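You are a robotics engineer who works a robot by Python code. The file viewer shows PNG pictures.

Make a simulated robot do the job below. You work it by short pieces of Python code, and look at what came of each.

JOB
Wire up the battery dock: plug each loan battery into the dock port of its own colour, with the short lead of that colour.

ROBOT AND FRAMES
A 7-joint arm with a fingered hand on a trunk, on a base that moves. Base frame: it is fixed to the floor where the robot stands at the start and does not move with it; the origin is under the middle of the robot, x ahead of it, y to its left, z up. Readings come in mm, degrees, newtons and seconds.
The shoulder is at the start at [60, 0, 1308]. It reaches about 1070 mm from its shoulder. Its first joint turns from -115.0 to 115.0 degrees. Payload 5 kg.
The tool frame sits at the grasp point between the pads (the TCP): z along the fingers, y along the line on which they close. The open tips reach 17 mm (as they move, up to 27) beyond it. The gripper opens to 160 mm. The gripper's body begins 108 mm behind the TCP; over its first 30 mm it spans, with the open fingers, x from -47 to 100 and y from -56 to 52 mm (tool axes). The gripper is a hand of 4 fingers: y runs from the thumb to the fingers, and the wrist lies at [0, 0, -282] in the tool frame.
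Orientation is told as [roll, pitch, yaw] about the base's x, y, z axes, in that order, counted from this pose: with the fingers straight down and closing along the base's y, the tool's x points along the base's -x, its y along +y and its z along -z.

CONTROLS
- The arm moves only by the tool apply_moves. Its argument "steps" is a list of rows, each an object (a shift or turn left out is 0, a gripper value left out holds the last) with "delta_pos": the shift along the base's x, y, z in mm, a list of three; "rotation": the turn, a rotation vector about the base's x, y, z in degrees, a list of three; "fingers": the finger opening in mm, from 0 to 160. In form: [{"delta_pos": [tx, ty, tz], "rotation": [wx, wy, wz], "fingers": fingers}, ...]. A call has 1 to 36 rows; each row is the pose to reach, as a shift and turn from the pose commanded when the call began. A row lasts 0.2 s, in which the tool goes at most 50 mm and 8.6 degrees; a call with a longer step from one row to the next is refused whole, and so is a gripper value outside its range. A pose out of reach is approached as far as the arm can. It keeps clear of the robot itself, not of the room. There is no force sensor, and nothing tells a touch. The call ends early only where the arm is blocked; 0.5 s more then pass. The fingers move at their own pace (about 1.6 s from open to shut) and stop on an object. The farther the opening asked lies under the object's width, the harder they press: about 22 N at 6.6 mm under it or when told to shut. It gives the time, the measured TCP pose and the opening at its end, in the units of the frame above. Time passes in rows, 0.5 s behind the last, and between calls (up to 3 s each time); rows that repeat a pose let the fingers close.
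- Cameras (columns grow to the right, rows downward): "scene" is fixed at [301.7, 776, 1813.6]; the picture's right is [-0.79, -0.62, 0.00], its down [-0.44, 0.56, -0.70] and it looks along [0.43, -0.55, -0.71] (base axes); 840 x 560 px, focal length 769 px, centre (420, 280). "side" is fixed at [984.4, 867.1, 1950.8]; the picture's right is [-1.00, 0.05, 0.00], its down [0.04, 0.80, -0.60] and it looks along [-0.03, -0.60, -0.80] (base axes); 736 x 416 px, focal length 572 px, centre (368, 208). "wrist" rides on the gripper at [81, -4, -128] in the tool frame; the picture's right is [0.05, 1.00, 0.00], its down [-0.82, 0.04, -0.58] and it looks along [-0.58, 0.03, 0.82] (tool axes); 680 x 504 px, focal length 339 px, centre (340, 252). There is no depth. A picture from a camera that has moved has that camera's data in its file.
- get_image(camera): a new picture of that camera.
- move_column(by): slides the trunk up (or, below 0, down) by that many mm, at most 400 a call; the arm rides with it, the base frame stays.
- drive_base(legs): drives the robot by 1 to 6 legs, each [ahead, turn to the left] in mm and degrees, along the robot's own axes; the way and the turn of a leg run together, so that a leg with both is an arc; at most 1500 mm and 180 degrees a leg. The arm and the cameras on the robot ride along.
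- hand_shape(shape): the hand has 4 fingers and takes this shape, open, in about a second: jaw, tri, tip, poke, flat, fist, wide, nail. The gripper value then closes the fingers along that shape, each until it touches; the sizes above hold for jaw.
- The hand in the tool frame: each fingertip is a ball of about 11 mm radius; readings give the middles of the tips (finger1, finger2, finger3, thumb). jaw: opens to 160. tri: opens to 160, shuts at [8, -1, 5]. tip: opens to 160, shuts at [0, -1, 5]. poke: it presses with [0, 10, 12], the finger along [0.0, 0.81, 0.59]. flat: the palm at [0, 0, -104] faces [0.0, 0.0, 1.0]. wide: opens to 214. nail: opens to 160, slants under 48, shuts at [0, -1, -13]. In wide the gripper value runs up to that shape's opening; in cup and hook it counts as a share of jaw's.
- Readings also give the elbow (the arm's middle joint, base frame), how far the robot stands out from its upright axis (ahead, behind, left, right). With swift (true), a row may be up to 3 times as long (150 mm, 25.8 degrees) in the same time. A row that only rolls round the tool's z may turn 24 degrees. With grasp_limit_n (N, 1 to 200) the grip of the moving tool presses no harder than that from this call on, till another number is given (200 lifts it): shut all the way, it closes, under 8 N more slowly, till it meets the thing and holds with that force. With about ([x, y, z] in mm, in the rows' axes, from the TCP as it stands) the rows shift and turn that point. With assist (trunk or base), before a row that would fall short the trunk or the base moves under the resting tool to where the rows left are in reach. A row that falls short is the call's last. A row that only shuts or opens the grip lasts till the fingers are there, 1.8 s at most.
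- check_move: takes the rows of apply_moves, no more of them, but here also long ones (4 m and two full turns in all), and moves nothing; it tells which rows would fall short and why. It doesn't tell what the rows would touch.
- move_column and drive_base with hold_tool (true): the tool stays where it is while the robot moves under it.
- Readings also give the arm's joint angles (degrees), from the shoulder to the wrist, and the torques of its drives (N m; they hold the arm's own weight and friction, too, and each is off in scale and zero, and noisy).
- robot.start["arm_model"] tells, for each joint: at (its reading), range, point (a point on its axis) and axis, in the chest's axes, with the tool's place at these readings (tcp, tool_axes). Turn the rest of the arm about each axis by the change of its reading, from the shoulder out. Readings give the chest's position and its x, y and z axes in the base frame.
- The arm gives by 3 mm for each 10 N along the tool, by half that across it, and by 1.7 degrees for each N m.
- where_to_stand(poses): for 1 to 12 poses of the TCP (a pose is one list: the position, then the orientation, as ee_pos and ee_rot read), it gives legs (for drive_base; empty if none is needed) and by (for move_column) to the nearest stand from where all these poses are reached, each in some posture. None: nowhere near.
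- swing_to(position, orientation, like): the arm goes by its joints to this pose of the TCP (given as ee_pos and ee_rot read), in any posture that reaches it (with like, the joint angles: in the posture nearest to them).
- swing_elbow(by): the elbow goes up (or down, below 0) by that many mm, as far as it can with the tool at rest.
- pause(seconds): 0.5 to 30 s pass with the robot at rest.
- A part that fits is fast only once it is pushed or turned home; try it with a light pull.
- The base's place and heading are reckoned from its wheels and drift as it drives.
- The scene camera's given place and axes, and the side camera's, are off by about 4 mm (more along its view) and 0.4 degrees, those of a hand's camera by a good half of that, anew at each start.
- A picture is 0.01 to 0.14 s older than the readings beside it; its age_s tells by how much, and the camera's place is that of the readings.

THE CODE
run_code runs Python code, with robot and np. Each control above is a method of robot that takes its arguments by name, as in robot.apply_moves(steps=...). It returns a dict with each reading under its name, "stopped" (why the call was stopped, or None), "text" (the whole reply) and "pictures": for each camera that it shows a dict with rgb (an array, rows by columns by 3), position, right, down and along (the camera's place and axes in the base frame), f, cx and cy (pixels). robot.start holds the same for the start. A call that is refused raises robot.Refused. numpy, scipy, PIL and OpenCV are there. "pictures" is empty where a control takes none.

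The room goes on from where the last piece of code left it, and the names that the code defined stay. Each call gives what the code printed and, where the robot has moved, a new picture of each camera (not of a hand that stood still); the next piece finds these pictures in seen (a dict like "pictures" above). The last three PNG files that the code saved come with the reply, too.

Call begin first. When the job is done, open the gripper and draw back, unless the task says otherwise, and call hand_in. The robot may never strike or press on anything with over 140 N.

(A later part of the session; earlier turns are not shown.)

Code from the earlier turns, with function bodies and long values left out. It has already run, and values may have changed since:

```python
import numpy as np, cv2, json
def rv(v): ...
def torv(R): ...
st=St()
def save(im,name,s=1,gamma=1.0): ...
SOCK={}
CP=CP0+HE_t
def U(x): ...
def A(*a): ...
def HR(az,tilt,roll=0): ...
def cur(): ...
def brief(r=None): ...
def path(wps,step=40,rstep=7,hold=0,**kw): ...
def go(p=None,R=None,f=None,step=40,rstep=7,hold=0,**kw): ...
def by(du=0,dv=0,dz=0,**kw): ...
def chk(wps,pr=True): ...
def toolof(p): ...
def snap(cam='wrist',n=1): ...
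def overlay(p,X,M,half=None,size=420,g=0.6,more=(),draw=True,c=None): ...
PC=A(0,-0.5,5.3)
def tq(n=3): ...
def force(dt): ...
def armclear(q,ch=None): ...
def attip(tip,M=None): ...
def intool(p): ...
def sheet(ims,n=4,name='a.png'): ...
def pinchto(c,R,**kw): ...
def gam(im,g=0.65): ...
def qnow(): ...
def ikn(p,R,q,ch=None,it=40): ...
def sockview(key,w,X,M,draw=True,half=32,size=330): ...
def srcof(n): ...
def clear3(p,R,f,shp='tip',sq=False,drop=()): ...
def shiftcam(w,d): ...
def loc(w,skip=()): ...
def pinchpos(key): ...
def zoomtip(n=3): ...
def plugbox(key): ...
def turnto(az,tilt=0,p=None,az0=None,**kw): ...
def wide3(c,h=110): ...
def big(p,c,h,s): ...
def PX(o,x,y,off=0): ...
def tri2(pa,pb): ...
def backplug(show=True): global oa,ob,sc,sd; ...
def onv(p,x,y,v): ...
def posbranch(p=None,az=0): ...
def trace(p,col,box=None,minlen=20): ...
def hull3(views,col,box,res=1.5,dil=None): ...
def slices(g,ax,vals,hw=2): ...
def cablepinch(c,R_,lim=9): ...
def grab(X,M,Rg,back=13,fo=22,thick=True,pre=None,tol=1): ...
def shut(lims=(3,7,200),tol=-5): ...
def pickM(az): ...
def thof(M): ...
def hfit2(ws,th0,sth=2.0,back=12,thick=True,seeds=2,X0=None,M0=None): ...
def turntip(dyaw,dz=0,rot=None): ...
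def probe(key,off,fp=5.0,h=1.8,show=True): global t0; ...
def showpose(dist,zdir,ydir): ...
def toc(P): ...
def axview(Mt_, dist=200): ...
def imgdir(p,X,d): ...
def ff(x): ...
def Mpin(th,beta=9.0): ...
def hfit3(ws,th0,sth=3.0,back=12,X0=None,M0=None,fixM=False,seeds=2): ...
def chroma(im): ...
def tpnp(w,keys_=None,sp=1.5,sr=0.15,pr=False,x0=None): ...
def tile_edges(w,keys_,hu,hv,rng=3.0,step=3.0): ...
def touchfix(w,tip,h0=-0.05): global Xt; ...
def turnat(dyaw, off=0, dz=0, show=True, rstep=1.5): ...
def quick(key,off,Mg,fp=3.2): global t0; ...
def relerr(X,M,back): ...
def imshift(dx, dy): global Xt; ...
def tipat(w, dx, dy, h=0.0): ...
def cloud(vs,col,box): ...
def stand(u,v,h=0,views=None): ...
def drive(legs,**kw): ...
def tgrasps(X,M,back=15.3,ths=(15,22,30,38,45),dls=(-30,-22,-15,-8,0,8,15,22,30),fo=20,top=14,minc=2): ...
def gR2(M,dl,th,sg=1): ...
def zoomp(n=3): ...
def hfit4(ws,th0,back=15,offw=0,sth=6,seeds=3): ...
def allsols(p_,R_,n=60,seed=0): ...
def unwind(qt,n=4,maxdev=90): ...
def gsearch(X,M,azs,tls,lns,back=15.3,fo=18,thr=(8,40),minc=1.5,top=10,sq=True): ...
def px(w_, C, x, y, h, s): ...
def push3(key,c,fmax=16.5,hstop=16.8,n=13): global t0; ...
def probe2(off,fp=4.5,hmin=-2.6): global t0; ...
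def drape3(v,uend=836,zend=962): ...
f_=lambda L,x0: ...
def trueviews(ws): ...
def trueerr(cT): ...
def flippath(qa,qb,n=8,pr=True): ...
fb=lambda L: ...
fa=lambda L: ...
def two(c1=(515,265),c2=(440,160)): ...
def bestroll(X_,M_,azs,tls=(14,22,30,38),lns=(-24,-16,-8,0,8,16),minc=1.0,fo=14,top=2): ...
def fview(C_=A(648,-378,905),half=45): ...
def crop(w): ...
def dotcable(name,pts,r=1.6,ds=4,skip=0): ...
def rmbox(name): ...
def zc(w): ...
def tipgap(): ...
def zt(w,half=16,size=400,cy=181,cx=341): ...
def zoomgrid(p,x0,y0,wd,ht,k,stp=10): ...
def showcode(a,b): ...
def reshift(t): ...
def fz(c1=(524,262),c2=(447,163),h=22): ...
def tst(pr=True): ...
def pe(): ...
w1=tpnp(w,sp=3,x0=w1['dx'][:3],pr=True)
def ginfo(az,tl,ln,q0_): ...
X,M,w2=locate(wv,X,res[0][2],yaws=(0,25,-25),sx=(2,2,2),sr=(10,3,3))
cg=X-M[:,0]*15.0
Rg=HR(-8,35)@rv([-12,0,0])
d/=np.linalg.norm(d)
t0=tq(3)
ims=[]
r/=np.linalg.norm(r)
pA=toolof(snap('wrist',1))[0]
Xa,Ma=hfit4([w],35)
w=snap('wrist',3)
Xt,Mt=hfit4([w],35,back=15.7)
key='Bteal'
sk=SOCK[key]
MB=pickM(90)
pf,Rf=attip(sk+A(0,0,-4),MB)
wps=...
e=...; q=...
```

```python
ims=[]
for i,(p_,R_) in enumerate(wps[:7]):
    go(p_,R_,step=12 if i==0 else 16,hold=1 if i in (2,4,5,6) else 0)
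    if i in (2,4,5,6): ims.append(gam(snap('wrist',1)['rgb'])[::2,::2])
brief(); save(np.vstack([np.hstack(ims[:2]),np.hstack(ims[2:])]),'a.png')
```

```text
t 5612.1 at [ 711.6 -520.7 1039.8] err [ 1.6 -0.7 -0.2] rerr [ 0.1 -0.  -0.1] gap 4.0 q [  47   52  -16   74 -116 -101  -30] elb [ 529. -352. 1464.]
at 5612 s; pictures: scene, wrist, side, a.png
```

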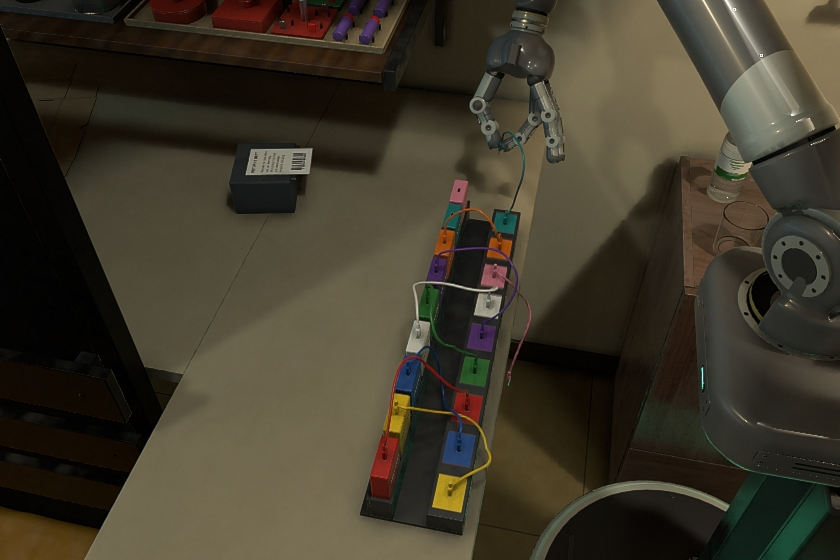

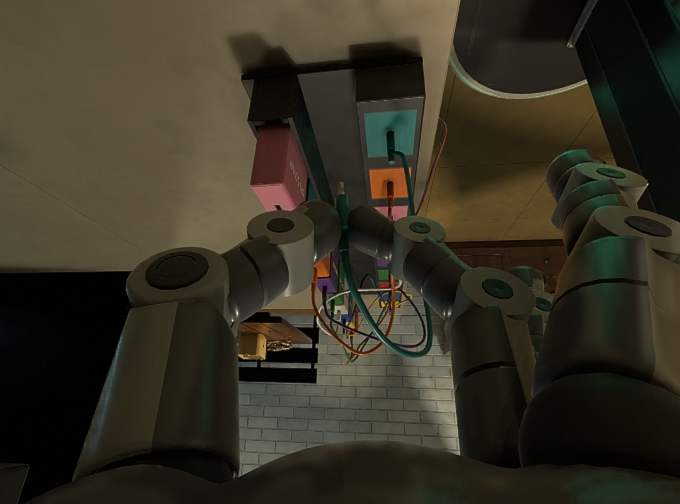

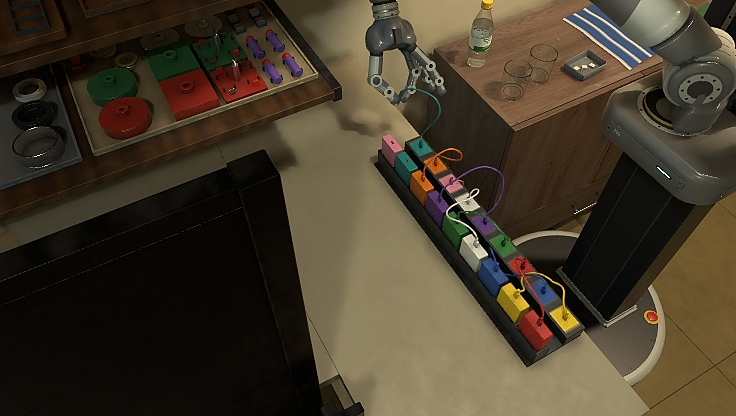

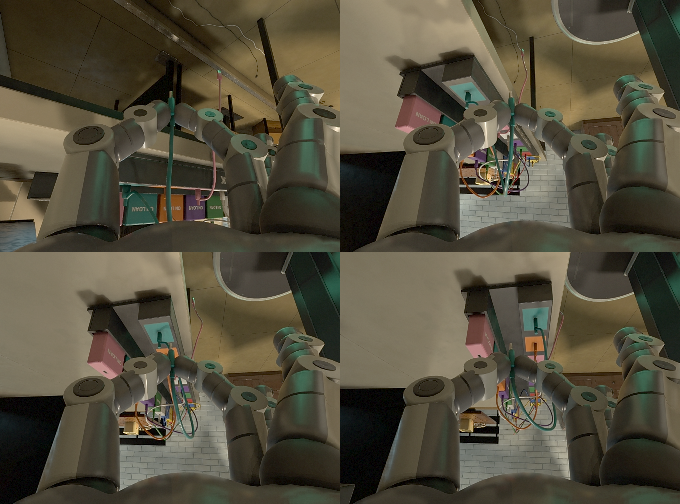

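```python
import time
print(brief() if True else '')
for n in ['go','by','attip','tstate','hover','nud','shove','push3','pinchto','hfit4','zt','tpnp','loc','force','touchfix','unload','plugbox','pickM','sockview']:
    try:
        print(srcof(n))
    except Exception as e:
        print(n,e)
```

```text
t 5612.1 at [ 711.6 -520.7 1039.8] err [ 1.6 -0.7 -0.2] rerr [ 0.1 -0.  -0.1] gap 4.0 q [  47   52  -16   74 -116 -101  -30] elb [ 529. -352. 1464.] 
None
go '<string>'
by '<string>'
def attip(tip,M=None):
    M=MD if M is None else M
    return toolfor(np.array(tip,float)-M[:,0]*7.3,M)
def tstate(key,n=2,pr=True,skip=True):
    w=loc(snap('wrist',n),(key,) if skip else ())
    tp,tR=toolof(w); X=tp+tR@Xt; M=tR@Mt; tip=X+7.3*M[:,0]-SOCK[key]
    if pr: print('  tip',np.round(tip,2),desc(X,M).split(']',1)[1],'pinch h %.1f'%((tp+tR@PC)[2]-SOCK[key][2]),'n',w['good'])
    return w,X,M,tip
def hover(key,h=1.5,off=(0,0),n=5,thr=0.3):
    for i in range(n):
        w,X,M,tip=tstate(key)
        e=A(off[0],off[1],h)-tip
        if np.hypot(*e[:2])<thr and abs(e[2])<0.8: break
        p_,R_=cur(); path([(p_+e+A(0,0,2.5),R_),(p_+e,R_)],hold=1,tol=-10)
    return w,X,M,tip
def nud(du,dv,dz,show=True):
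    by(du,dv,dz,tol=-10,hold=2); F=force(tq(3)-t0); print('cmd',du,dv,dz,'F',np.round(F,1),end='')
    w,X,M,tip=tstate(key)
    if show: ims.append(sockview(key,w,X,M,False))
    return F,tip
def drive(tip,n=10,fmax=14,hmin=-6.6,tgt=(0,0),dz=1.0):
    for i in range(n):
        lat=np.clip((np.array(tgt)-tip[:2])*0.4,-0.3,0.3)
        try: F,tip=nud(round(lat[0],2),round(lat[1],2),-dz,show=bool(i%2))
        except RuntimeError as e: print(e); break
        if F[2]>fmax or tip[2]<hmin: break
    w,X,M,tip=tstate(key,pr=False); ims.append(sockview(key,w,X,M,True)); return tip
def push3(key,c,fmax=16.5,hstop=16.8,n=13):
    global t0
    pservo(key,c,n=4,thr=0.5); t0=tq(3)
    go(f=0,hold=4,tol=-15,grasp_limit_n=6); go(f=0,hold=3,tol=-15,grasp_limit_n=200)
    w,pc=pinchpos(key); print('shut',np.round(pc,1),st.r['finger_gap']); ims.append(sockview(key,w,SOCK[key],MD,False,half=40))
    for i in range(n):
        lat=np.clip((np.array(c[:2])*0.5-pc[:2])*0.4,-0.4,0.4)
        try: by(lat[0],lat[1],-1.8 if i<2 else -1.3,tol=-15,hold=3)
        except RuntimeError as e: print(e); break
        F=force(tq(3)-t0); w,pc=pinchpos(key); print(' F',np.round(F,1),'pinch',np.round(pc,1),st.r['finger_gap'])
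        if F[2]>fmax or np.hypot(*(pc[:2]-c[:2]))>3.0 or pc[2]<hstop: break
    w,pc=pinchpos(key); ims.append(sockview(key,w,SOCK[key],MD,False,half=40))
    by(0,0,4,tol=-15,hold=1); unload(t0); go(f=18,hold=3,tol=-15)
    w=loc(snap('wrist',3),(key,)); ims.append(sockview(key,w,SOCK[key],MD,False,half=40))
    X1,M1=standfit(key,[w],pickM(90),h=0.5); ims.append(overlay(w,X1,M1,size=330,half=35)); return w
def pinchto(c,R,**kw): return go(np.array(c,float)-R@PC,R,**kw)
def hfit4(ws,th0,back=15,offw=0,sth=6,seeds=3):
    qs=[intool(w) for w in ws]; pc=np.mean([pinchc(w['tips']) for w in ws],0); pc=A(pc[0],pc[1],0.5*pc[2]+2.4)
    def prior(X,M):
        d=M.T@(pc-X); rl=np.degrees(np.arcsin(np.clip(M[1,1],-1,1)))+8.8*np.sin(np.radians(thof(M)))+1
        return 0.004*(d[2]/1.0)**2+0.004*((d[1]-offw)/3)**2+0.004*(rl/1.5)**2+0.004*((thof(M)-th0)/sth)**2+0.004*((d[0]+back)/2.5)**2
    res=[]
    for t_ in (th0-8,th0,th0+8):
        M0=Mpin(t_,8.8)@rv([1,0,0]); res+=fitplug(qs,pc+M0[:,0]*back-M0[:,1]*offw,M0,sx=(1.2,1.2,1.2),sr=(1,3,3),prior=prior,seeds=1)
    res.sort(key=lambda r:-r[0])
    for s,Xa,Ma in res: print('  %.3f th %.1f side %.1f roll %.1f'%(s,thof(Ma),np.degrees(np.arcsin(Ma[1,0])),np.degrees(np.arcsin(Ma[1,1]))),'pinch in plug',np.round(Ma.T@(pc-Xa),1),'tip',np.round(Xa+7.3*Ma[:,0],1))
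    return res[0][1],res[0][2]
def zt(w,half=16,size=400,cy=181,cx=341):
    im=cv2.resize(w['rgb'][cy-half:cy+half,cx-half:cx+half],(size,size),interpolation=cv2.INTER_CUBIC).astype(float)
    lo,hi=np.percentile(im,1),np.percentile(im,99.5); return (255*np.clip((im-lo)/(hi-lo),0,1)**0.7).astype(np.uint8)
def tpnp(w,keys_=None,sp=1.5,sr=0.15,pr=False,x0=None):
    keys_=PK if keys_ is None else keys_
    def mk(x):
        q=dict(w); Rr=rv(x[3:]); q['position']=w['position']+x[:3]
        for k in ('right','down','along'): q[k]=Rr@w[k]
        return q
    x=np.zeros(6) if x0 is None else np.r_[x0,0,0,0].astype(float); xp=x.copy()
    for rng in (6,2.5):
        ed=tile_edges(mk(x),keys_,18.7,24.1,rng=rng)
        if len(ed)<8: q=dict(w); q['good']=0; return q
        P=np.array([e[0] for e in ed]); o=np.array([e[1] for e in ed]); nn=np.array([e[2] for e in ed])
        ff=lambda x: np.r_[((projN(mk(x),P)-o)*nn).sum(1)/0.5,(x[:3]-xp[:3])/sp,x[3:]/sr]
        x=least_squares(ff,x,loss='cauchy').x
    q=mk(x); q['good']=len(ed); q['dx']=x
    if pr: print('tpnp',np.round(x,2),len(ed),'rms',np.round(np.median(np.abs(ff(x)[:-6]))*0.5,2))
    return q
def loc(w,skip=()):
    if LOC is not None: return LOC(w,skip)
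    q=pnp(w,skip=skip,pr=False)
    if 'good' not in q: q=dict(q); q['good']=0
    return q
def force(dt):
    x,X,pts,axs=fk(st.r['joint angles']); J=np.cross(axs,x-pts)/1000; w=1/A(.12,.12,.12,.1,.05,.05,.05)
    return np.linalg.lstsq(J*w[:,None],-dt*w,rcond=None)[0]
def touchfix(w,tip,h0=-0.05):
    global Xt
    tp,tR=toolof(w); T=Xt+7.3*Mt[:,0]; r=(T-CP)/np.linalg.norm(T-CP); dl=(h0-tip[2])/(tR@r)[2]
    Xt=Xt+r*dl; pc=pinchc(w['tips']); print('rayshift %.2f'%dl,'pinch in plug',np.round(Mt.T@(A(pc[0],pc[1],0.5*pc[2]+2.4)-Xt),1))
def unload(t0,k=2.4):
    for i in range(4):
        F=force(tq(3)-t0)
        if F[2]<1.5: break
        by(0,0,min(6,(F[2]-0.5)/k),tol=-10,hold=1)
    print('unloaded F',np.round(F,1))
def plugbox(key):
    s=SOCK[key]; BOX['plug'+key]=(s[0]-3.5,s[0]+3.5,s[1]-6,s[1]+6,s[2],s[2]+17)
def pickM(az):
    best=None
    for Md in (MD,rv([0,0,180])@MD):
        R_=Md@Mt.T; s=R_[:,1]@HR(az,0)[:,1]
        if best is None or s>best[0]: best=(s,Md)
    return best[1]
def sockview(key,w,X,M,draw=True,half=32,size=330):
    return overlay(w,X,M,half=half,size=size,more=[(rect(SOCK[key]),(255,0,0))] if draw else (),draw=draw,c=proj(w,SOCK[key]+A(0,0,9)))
at 5612 s; pictures: none, as the robot has not moved
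```

```python
print(len(wps))
for x in wps[7:]:
    print(np.round(x[0],1), np.round(torv(x[1]@HR(0,0).T),1))
print(key,sk)
for p_,R_ in wps[7:]:
    go(p_,R_,step=12,rstep=4,hold=1)
    print(brief())
w=snap('wrist',2); save(w['rgb'],'a.png')
```

```text
12
[ 760. -515. 1040.] [ 20.1 -27.6  70. ]
[ 795. -495. 1040.] [ 17.3 -28.8  60.3]
[ 795. -450. 1040.] [ 17.3 -28.8  60.3]
[ 786. -418. 1038.] [ 20.7 -28.5  69.9]
[ 767.8 -384.3 1033. ] [ 35.3 -24.3  90.1]
Bteal [ 772.  -380.1  978. ]
t 5614.3 at [ 760.4 -515.1 1039.2] err [ 0.4 -0.1 -0.8] rerr [ 0.3 -0.1 -0. ] gap 4.0 q [  45   53  -15   71 -113  -99  -22] elb [ 539. -350. 1455.] 
None
t 5615.8 at [ 795.7 -496.  1039.9] err [ 0.7 -1.  -0.1] rerr [-0.1 -0.   0. ] gap 4.0 q [  41   50  -16   76 -111  -90  -18] elb [ 545. -329. 1474.] 
None
t 5617.2 at [ 794.6 -450.6 1040.5] err [-0.4 -0.6  0.5] rerr [-0.2 -0.1  0.2] gap 4.0 q [  38   46  -16   85 -112  -85  -20] elb [ 544. -309. 1497.] 
None
t 5618.3 at [ 784.  -419.  1038.5] err [-2.  -1.   0.5] rerr [ 0.2  0.  -0.1] gap 4.0 q [  37   45  -14   86 -114  -88  -25] elb [ 547. -303. 1498.] 
None
t 5620.1 at [ 766.2 -384.7 1034. ] err [-1.6 -0.4  1. ] rerr [-0.1  0.2  0.1] gap 4.0 q [  36   52  -10   75 -119 -107  -24] elb [ 576. -305. 1460.] 
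None
at 5620 s; pictures: scene, wrist, side, a.png
```

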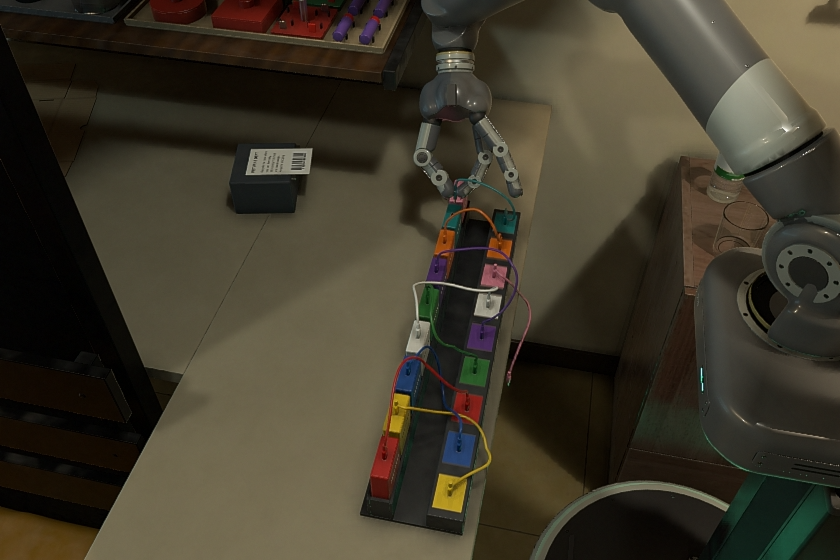

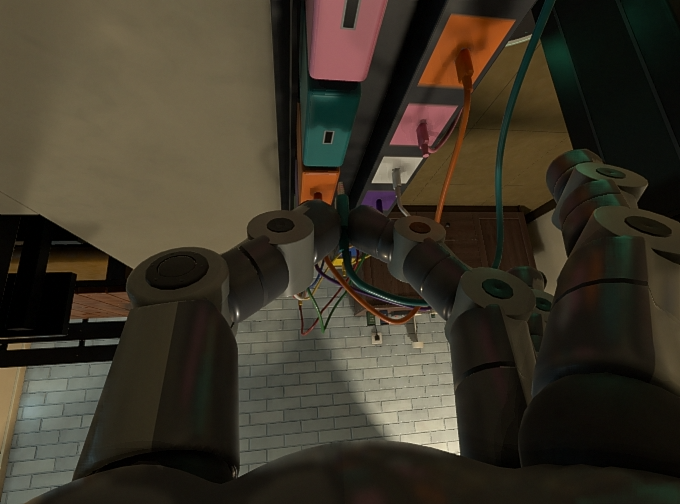

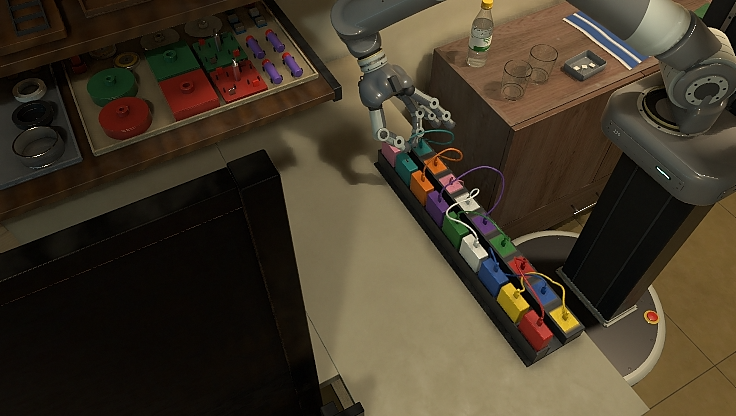

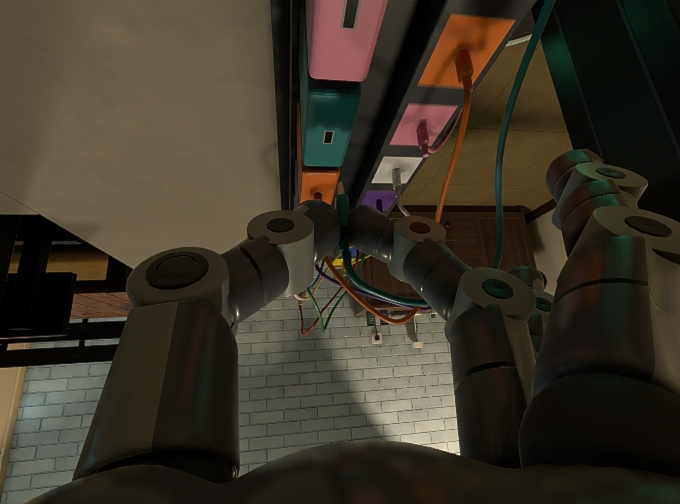

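```python
print(srcof('showcode'))
p_,R_=attip(sk+A(0,0,14),MB); go(p_,R_,step=6,rstep=3,hold=2); print(brief())
ws=[snap('wrist',3) for _ in range(2)]
Xn,Mn=hfit4(ws,36,back=15.7)
print('old tip',np.round(Xt+7.3*Mt[:,0],1),thof(Mt))
w=ws[0]; q=intool(w)
save(sheet([zt(w,28,500,cy=190),overlay(q,Xn,Mn,size=500,half=28),overlay(q,Xt,Mt,size=500,half=28)],3),'a.png')
w1=loc(w,()); print('pnp',w1['good'],np.round(toolof(w1)[0]-toolof(w)[0],2))
w2=tpnp(w,pr=True)
```

```text
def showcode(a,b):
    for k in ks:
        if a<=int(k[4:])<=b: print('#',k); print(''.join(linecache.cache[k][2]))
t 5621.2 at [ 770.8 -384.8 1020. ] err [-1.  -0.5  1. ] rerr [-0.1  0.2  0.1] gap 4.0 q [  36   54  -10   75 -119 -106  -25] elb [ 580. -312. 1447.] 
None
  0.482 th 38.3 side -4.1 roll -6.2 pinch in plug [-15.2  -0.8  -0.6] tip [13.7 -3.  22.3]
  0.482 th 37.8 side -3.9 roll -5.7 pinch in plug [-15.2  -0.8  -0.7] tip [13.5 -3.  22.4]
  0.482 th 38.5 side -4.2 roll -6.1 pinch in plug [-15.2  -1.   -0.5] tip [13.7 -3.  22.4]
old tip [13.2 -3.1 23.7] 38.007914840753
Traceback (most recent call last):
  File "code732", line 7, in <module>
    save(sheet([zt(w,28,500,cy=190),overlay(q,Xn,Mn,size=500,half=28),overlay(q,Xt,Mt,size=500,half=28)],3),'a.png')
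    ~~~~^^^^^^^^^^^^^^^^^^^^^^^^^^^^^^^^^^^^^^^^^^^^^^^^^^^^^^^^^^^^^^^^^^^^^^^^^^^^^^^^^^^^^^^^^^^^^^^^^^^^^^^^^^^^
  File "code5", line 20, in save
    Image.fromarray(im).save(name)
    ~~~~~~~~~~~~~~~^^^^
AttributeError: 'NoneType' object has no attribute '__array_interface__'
at 5621 s; pictures: scene, wrist, side, a.png
```

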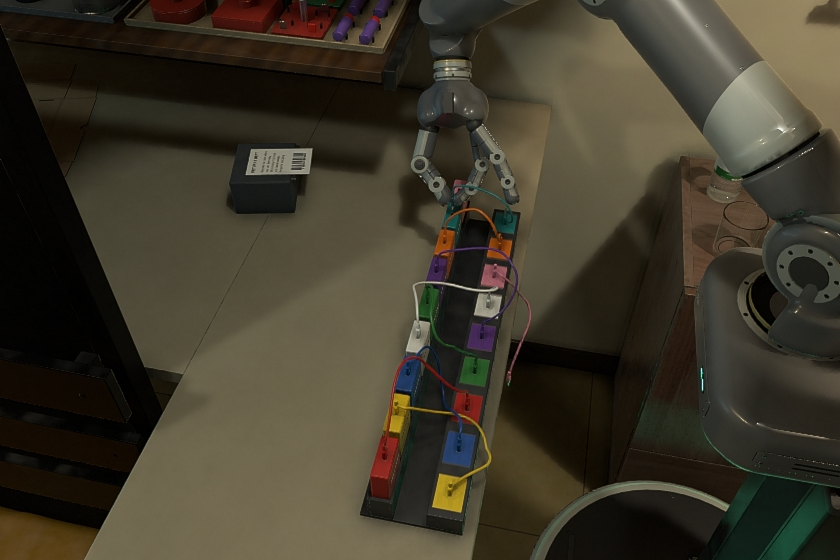

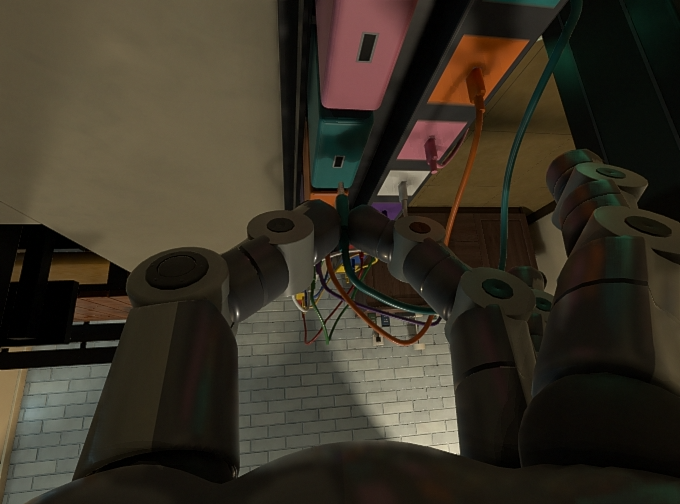

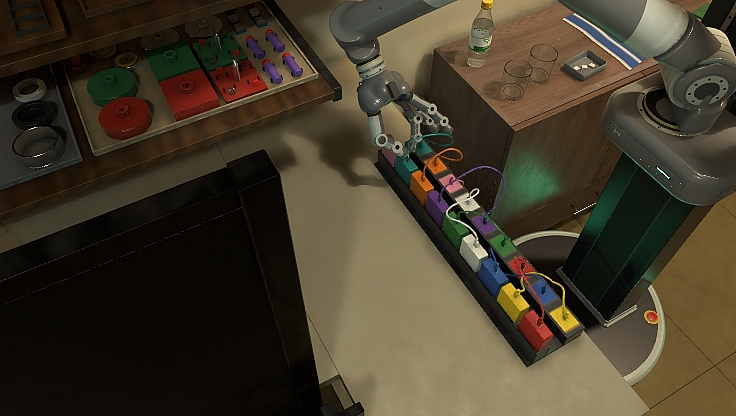

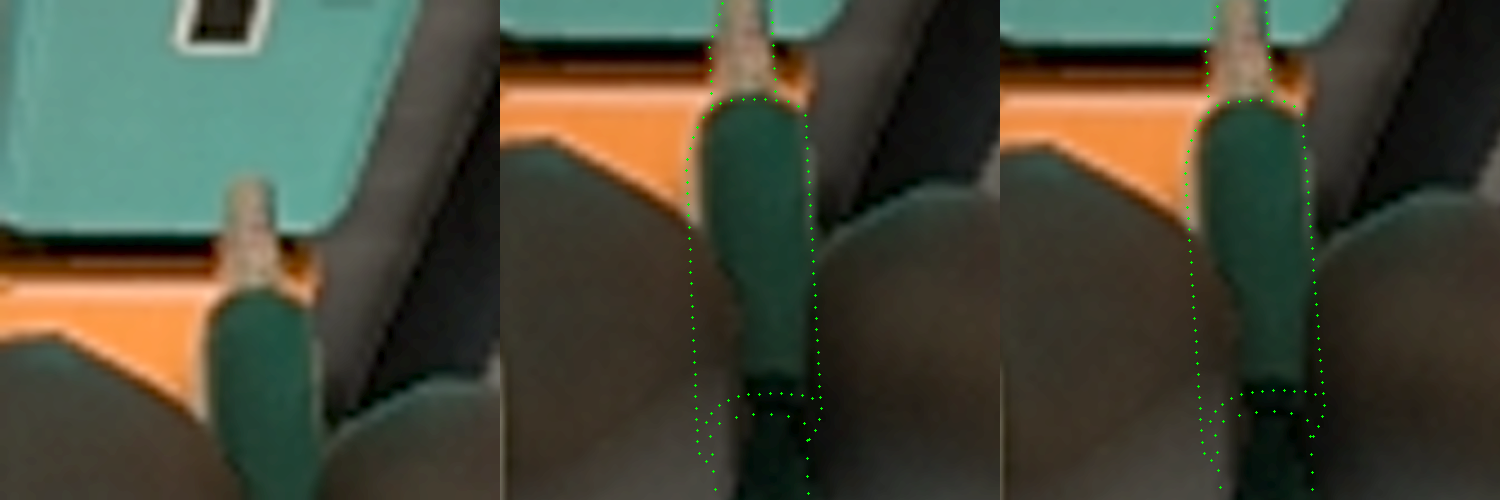

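```python
import linecache
ks=sorted([k for k in linecache.cache if k.startswith('code') and k[4:].isdigit()],key=lambda k:int(k[4:]))
hit=[k for k in ks if 'Borange' in ''.join(linecache.cache[k][2])]
print(hit)
a=int(hit[0][4:])
print(srcof('sheet'))
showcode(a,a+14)
w1=loc(w,()); print('pnp',w1['good'],np.round(toolof(w1)[0]-toolof(w)[0],2))
w2=tpnp(w,pr=True)
```

```text
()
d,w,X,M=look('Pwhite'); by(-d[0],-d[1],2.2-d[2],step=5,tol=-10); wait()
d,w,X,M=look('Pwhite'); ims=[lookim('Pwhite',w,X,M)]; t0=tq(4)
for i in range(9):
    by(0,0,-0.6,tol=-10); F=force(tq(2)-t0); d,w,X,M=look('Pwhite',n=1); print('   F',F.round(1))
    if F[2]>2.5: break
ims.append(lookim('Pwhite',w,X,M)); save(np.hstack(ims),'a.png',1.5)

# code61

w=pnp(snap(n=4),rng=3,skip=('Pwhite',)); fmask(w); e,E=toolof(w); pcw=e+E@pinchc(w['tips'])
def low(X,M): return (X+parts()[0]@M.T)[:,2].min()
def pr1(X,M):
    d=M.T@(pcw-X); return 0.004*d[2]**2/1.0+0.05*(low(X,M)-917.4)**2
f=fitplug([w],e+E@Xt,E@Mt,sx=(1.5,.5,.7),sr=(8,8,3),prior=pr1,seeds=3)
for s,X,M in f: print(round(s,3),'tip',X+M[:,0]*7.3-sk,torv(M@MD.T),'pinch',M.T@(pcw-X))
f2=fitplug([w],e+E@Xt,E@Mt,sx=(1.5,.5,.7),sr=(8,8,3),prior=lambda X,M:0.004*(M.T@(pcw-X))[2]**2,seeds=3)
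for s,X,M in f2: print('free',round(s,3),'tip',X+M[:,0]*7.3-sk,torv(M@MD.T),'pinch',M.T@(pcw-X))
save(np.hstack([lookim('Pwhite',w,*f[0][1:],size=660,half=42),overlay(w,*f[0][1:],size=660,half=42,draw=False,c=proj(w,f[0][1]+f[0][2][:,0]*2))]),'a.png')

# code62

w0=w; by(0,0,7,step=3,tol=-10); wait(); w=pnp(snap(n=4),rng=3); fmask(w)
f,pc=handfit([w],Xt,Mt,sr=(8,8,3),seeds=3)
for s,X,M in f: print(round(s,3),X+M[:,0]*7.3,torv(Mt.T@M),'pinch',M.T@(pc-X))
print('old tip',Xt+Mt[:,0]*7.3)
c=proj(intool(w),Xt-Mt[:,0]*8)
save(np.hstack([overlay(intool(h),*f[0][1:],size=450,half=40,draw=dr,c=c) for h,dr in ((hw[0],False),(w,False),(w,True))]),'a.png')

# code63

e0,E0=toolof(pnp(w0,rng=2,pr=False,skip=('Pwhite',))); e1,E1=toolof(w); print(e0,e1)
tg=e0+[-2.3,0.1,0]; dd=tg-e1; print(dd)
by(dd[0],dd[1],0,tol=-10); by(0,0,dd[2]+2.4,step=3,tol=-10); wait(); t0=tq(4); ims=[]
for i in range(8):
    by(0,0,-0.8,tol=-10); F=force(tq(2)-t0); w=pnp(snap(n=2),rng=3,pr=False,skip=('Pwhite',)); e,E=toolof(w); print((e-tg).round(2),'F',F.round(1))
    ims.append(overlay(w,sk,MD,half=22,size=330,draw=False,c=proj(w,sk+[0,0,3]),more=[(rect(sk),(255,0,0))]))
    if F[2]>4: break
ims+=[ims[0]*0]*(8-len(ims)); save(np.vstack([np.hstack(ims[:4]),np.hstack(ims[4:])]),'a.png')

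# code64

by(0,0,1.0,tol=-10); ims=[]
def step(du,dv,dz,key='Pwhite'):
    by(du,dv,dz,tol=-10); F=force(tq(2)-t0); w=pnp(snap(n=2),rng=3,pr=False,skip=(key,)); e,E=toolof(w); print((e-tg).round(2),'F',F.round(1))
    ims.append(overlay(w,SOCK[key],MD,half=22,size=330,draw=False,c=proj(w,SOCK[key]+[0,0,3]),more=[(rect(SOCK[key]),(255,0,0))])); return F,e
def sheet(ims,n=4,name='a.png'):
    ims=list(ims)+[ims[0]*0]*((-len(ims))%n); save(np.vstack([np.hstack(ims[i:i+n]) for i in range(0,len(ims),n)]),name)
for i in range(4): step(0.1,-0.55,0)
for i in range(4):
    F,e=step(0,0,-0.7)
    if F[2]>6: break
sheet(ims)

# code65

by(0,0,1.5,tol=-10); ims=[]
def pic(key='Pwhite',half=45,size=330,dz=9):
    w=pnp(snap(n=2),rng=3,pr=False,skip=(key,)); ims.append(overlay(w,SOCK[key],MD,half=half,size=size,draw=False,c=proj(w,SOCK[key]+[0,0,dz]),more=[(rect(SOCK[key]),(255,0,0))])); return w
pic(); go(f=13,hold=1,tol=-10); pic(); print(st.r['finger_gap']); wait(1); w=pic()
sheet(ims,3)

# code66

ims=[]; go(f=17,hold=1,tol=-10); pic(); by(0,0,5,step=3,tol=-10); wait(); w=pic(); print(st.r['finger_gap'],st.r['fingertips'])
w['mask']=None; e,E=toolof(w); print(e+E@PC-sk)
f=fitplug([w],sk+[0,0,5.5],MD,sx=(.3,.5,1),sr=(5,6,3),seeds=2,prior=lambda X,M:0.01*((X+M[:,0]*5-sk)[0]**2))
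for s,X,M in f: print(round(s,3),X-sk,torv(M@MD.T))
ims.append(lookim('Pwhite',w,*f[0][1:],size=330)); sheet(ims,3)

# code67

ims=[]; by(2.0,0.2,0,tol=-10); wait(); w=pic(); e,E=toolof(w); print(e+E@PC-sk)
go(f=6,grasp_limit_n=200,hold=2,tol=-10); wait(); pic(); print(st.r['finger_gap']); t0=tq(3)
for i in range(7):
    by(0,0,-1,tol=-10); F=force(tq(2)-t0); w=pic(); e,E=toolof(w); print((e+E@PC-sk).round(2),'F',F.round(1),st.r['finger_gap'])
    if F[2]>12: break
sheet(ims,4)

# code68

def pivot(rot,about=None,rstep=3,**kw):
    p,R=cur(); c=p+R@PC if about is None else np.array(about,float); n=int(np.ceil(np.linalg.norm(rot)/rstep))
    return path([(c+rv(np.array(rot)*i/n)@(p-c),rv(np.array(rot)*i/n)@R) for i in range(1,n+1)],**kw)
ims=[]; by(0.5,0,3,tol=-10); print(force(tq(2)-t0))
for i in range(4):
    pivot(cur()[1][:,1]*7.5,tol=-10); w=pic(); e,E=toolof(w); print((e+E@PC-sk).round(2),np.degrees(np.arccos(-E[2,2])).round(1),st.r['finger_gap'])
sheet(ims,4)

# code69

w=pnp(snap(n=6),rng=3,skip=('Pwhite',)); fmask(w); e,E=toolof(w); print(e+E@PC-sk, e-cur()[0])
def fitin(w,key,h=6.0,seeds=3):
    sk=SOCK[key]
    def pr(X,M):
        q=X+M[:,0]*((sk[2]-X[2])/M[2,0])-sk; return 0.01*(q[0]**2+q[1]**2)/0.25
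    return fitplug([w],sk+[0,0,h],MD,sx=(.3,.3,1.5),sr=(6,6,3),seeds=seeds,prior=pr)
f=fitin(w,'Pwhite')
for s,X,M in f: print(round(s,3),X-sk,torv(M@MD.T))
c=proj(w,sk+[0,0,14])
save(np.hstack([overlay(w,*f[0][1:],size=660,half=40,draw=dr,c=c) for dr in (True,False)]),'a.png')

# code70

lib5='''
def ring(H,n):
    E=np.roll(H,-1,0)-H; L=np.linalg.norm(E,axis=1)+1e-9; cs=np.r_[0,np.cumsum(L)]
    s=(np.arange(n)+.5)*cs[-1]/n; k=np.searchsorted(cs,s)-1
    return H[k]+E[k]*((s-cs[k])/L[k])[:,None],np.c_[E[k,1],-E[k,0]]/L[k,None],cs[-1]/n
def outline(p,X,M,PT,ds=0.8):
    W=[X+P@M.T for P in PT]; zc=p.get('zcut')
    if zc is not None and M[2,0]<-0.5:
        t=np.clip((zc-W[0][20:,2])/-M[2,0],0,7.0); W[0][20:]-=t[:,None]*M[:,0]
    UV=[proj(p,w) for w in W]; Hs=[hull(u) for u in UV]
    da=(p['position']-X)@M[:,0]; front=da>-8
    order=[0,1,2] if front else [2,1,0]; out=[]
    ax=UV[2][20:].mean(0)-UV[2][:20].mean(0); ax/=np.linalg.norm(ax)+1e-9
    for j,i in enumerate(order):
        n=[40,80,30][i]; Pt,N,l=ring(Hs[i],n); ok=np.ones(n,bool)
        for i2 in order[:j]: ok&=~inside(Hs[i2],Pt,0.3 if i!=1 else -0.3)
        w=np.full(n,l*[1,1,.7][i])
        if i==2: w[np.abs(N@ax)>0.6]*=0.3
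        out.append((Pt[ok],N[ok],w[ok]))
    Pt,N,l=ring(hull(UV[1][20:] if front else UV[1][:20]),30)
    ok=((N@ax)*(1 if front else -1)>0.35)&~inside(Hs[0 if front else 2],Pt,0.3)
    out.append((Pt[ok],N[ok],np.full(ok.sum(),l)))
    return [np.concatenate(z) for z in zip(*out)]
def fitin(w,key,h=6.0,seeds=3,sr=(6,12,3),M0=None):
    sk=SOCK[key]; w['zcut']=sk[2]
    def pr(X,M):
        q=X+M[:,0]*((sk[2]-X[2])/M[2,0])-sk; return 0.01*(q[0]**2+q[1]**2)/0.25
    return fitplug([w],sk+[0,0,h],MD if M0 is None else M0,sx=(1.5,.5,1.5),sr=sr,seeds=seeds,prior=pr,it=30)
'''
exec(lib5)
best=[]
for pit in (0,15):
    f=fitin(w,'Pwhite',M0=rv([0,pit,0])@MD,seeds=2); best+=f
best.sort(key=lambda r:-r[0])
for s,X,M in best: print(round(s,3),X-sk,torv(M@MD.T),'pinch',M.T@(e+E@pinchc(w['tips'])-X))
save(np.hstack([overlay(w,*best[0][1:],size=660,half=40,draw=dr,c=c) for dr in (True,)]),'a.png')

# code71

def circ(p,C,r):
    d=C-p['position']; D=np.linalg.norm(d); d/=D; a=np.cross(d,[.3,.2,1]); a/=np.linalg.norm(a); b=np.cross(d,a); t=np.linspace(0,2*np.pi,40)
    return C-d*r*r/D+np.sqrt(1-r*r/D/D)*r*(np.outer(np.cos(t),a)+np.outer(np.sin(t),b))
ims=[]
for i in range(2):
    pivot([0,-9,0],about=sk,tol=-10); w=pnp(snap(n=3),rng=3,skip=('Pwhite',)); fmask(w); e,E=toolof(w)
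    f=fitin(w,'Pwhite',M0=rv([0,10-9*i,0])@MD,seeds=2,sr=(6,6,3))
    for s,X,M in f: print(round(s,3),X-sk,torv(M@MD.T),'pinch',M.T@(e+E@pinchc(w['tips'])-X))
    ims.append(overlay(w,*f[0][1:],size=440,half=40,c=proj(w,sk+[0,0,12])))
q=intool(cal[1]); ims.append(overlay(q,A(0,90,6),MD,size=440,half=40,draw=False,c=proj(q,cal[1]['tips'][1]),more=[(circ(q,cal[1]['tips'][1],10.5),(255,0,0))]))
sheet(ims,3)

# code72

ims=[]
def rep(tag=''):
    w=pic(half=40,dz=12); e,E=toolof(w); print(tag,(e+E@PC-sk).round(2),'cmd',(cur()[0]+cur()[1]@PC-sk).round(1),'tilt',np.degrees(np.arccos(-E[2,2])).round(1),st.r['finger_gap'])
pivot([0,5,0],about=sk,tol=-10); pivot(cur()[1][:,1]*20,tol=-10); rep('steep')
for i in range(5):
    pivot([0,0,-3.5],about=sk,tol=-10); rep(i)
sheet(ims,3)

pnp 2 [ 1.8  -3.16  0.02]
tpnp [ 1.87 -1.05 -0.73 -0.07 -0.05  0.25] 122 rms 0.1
at 5621 s; pictures: none, as the robot has not moved
```

```python
Xt,Mt=Xn,Mn
T=Xt+7.3*Mt[:,0]; r_=(T-CP)/np.linalg.norm(T-CP); Xt=Xt+0.7*r_
MB=pickM(90); ims=[]; LOC=None
offs=A(1.85,-1.6,-0.6)
p_,R_=attip(sk+A(0,0,7)-offs,MB); go(p_,R_,step=5,hold=3,tol=0); brief()
def tst2(pr=True):
    w=snap('wrist',4); q=loc(w,()); q2=tpnp(w,sp=2,x0=offs)
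    out=[]
    for qq in (q,q2):
        tp,tR=toolof(qq); out.append(tp+tR@(Xt+7.3*Mt[:,0])-sk)
    if pr: print('  tip pnp',np.round(out[0],2),q['good'],'offs',np.round(q['position']-w['position'],2),'| tile',np.round(out[1],2),q2['good'],np.round(q2['position']-w['position'],2))
    tp,tR=toolof(q)
    return w,q,out[0],out[1],tp+tR@Xt,tR@Mt
w,q,tip,tip2,X_,M_=tst2()
ims.append(sockview(key,q,X_,M_,True)); ims.append(zt(w,size=330,half=20,cy=180,cx=342)); sheet(ims,2)
```

```text
t 5622.3 at [ 770.1 -382.1 1011.6] err [ 0.6  0.2 -0.5] rerr [ 0.2 -0.2 -0.2] gap 4.0 q [  36   54  -10   76 -118 -104  -28] elb [ 577. -312. 1445.] 
  tip pnp [-0.41 -2.08  8.6 ] 2 offs [ 2.   -4.75 -0.04] | tile [-1.21  0.48  6.98] 137 [ 1.8  -2.06 -1.61]
at 5622 s; pictures: scene, wrist, side, a.png
```

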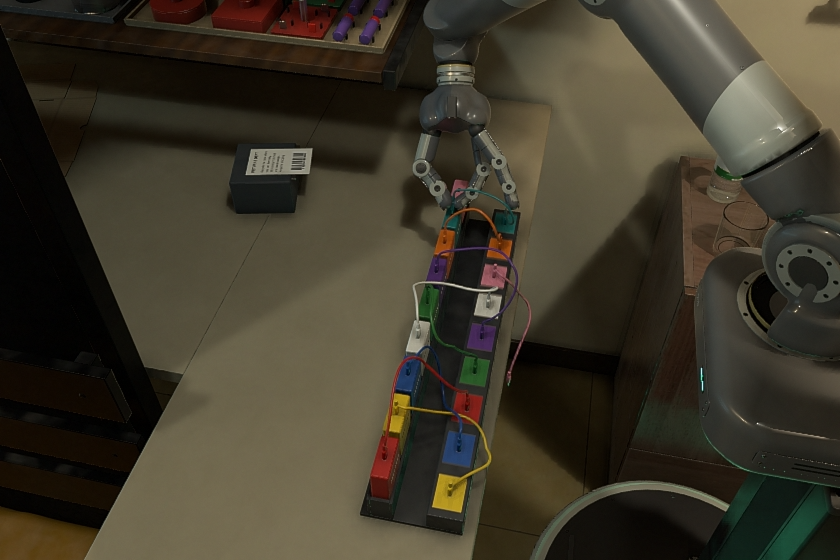

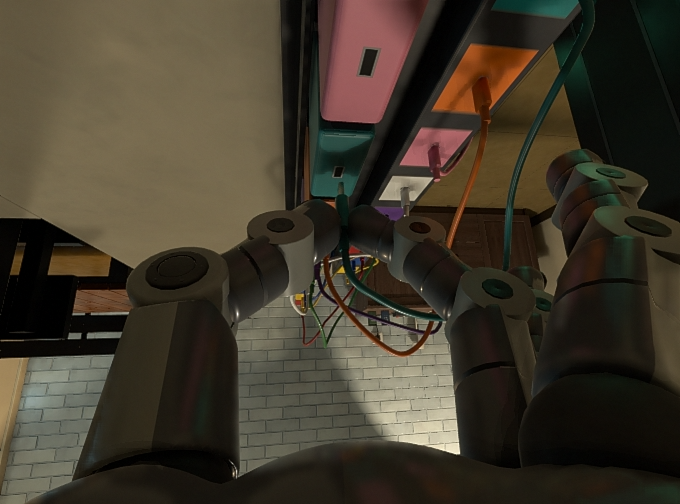

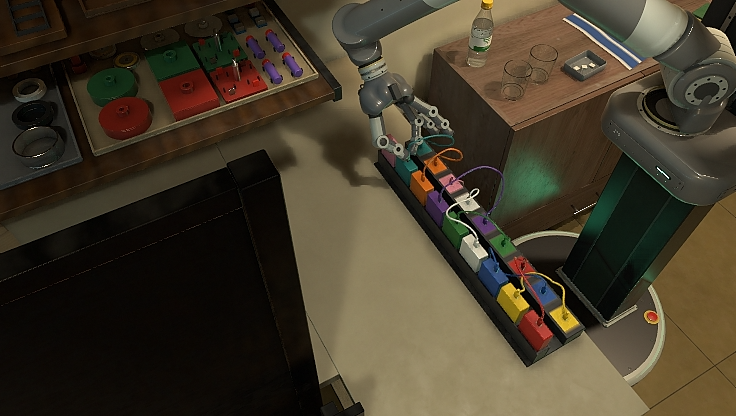

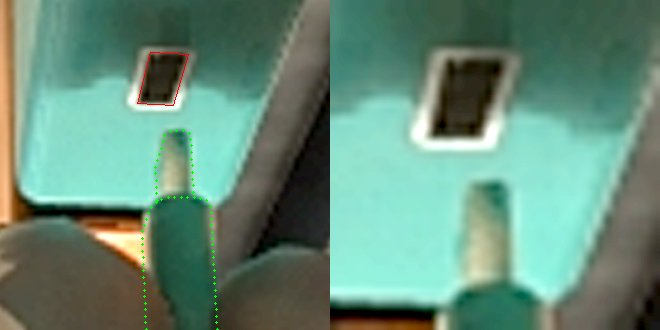

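```python
ZOFF=-1.1
def tst3(pr=True):
    w=snap('wrist',4); q=loc(w,()); 
    r=sk-q['position']; r/=np.linalg.norm(r); o=q['position']-w['position']
    q=dict(q); q['position']=q['position']+r*(ZOFF-o[2])/r[2]
    tp,tR=toolof(q); tip=tp+tR@(Xt+7.3*Mt[:,0])-sk
    if pr: print('  tip',np.round(tip,2),q['good'],'offs',np.round(q['position']-w['position'],2))
    return w,q,tip,tp+tR@Xt,tR@Mt
ims=[]
for i in range(4):
    w,q,tip,X_,M_=tst3(); e=A(0,0,3)-tip
    if np.hypot(*e[:2])<0.35 and abs(e[2])<0.8: break
    p_,R_=cur(); path([(p_+e+A(0,0,2.5),R_),(p_+e,R_)],hold=1,tol=-10)
ims.append(sockview(key,q,X_,M_,True)); t0=tq(3)
for i in range(8):
    lat=np.clip(-tip[:2]*0.4,-0.3,0.3)
    by(lat[0],lat[1],-0.8,hold=2,tol=-10); F=force(tq(3)-t0); print(np.round(F,1),end=''); w,q,tip,X_,M_=tst3(); ims.append(zt(w,size=330,half=14,cy=184,cx=342))
    if F[2]>2.0 or tip[2]<-2.5: break
sheet(ims,4)
```

```text
tip [-0.71 -0.23  7.54] 2 offs [ 1.7 -2.9 -1.1]
  tip [-0.47 -3.46  3.38] 1 offs [ 2.15 -5.73 -1.1 ]
  tip [-0.87  0.6   2.46] 1 offs [ 3.21 -5.55 -1.1 ]
  tip [-0.67  2.86  1.91] 1 offs [ 1.29 -1.2  -1.1 ]
[0.  0.  0.1]  tip [ 1.39 -1.5   3.21] 1 offs [ 0.95 -4.25 -1.1 ]
[ 0.1 -0.  -0.1]  tip [ 1.44 -1.82  2.08] 1 offs [ 2.15 -4.19 -1.1 ]
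[ 0.1 -0.1 -0.3]  tip [ 1.87 -4.44  1.71] 1 offs [ 1.92 -7.7  -1.1 ]
[0.2 0.  0. ]  tip [ 0.27  0.45 -0.08] 1 offs [ 1.12 -1.87 -1.1 ]
[-0.   0.   0.7]  tip [ 0.46 -2.11 -0.65] 1 offs [ 2.33 -5.74 -1.1 ]
[ 0.  -0.1  2.6]  tip [ 0.51 -2.64 -0.82] 1 offs [ 2.34 -6.06 -1.1 ]
at 5636 s; pictures: scene, wrist, side, a.png
```

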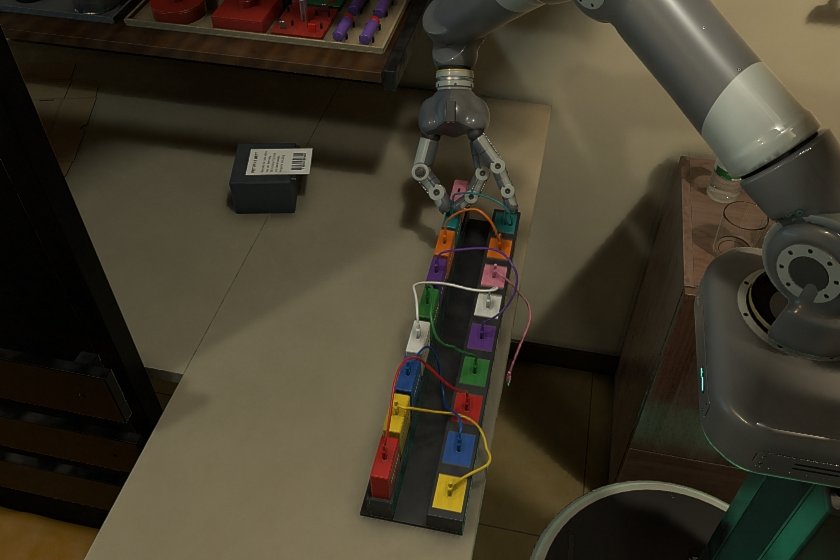

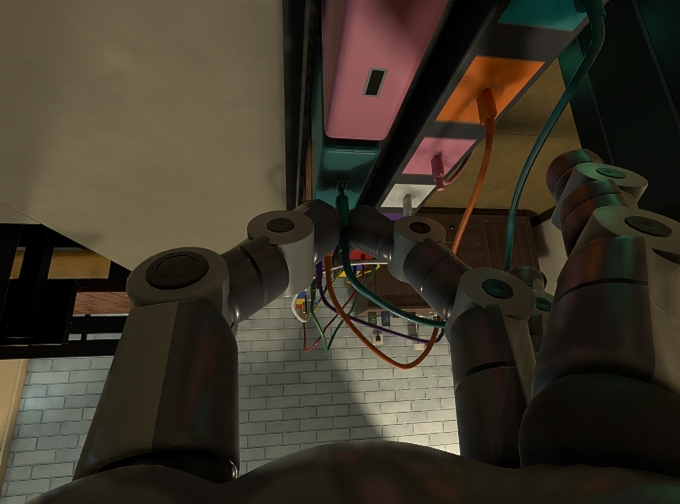

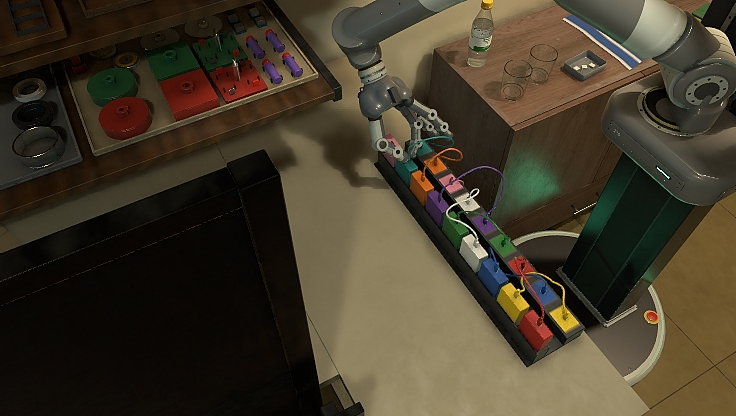

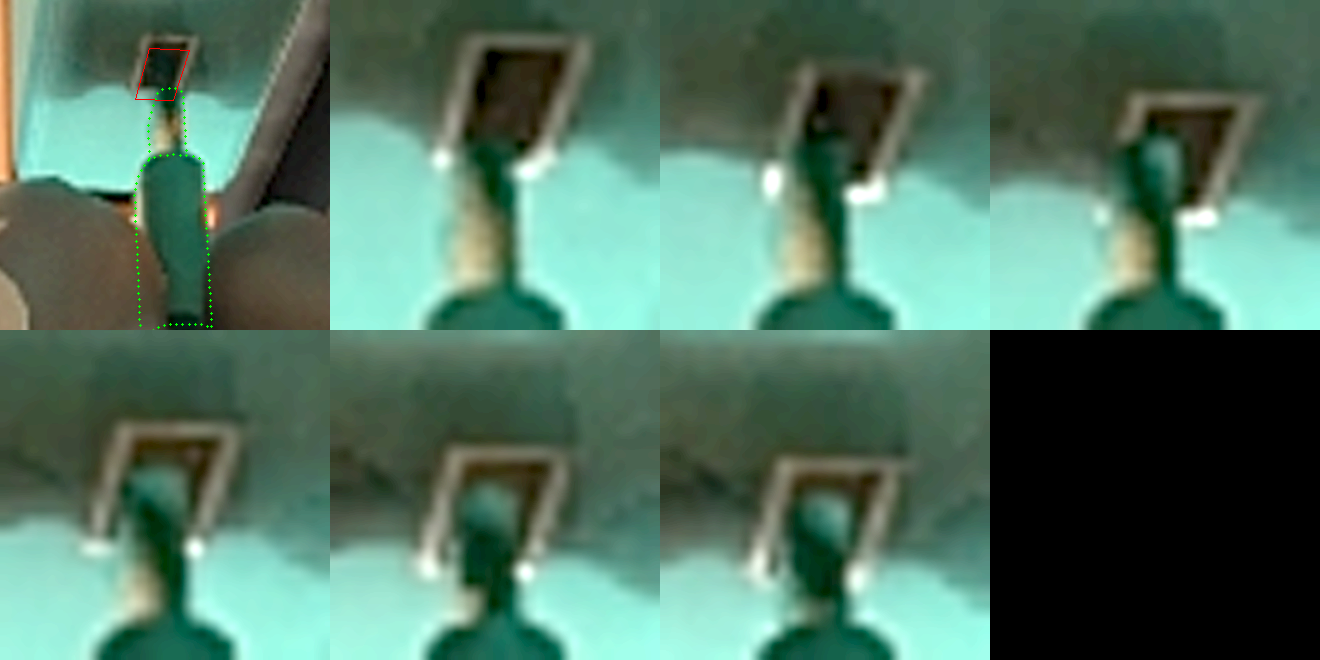

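```python
def tst4(pr=True):
    w=snap('wrist',4); q=tpnp(w,sp=2,x0=offs)
    r=sk-q['position']; r/=np.linalg.norm(r); o=q['position']-w['position']
    q=dict(q); q['position']=q['position']+r*(ZOFF-o[2])/r[2]
    tp,tR=toolof(q); tip=tp+tR@(Xt+7.3*Mt[:,0])-sk
    if pr: print('  tip',np.round(tip,2),q['good'],'offs',np.round(q['position']-w['position'],2))
    return w,q,tip,tp+tR@Xt,tR@Mt
ims=[]
w,q,tip,X_,M_=tst4(); ims.append(sockview(key,q,X_,M_,True,half=20))
by(0,0,2.0,hold=1,tol=-10); by(-0.4,-1.0,0,hold=2,tol=-10); w,q,tip,X_,M_=tst4(); ims.append(zt(w,size=330,half=14,cy=184,cx=342))
for i in range(5):
    by(0,0,-0.8,hold=2,tol=-10); F=force(tq(3)-t0); print(np.round(F,1),end=''); w,q,tip,X_,M_=tst4(); ims.append(zt(w,size=330,half=14,cy=184,cx=342))
    if F[2]>2.5 or tip[2]<-2.5: break
sheet(ims,4)
```

```text
tip [ 0.17  0.62 -0.75] 126 offs [ 2.64 -2.73 -1.1 ]
  tip [-0.33 -1.22  0.86] 129 offs [ 2.18 -3.25 -1.1 ]
[0.4 0.1 1.3]  tip [-0.29 -1.01 -0.23] 128 offs [ 2.3 -2.  -1.1]
[ 0.5 -0.5  1.8]  tip [-0.53  0.29 -1.15] 128 offs [ 2.61 -1.82 -1.1 ]
[ 0.6 -0.5  1.8]  tip [-0.52  0.21 -1.13] 128 offs [ 2.61 -1.91 -1.1 ]
[ 0.6 -0.7  4.1]  tip [-0.24 -0.57 -1.25] 128 offs [ 2.26 -1.59 -1.1 ]
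at 5644 s; pictures: scene, wrist, side, a.png
```

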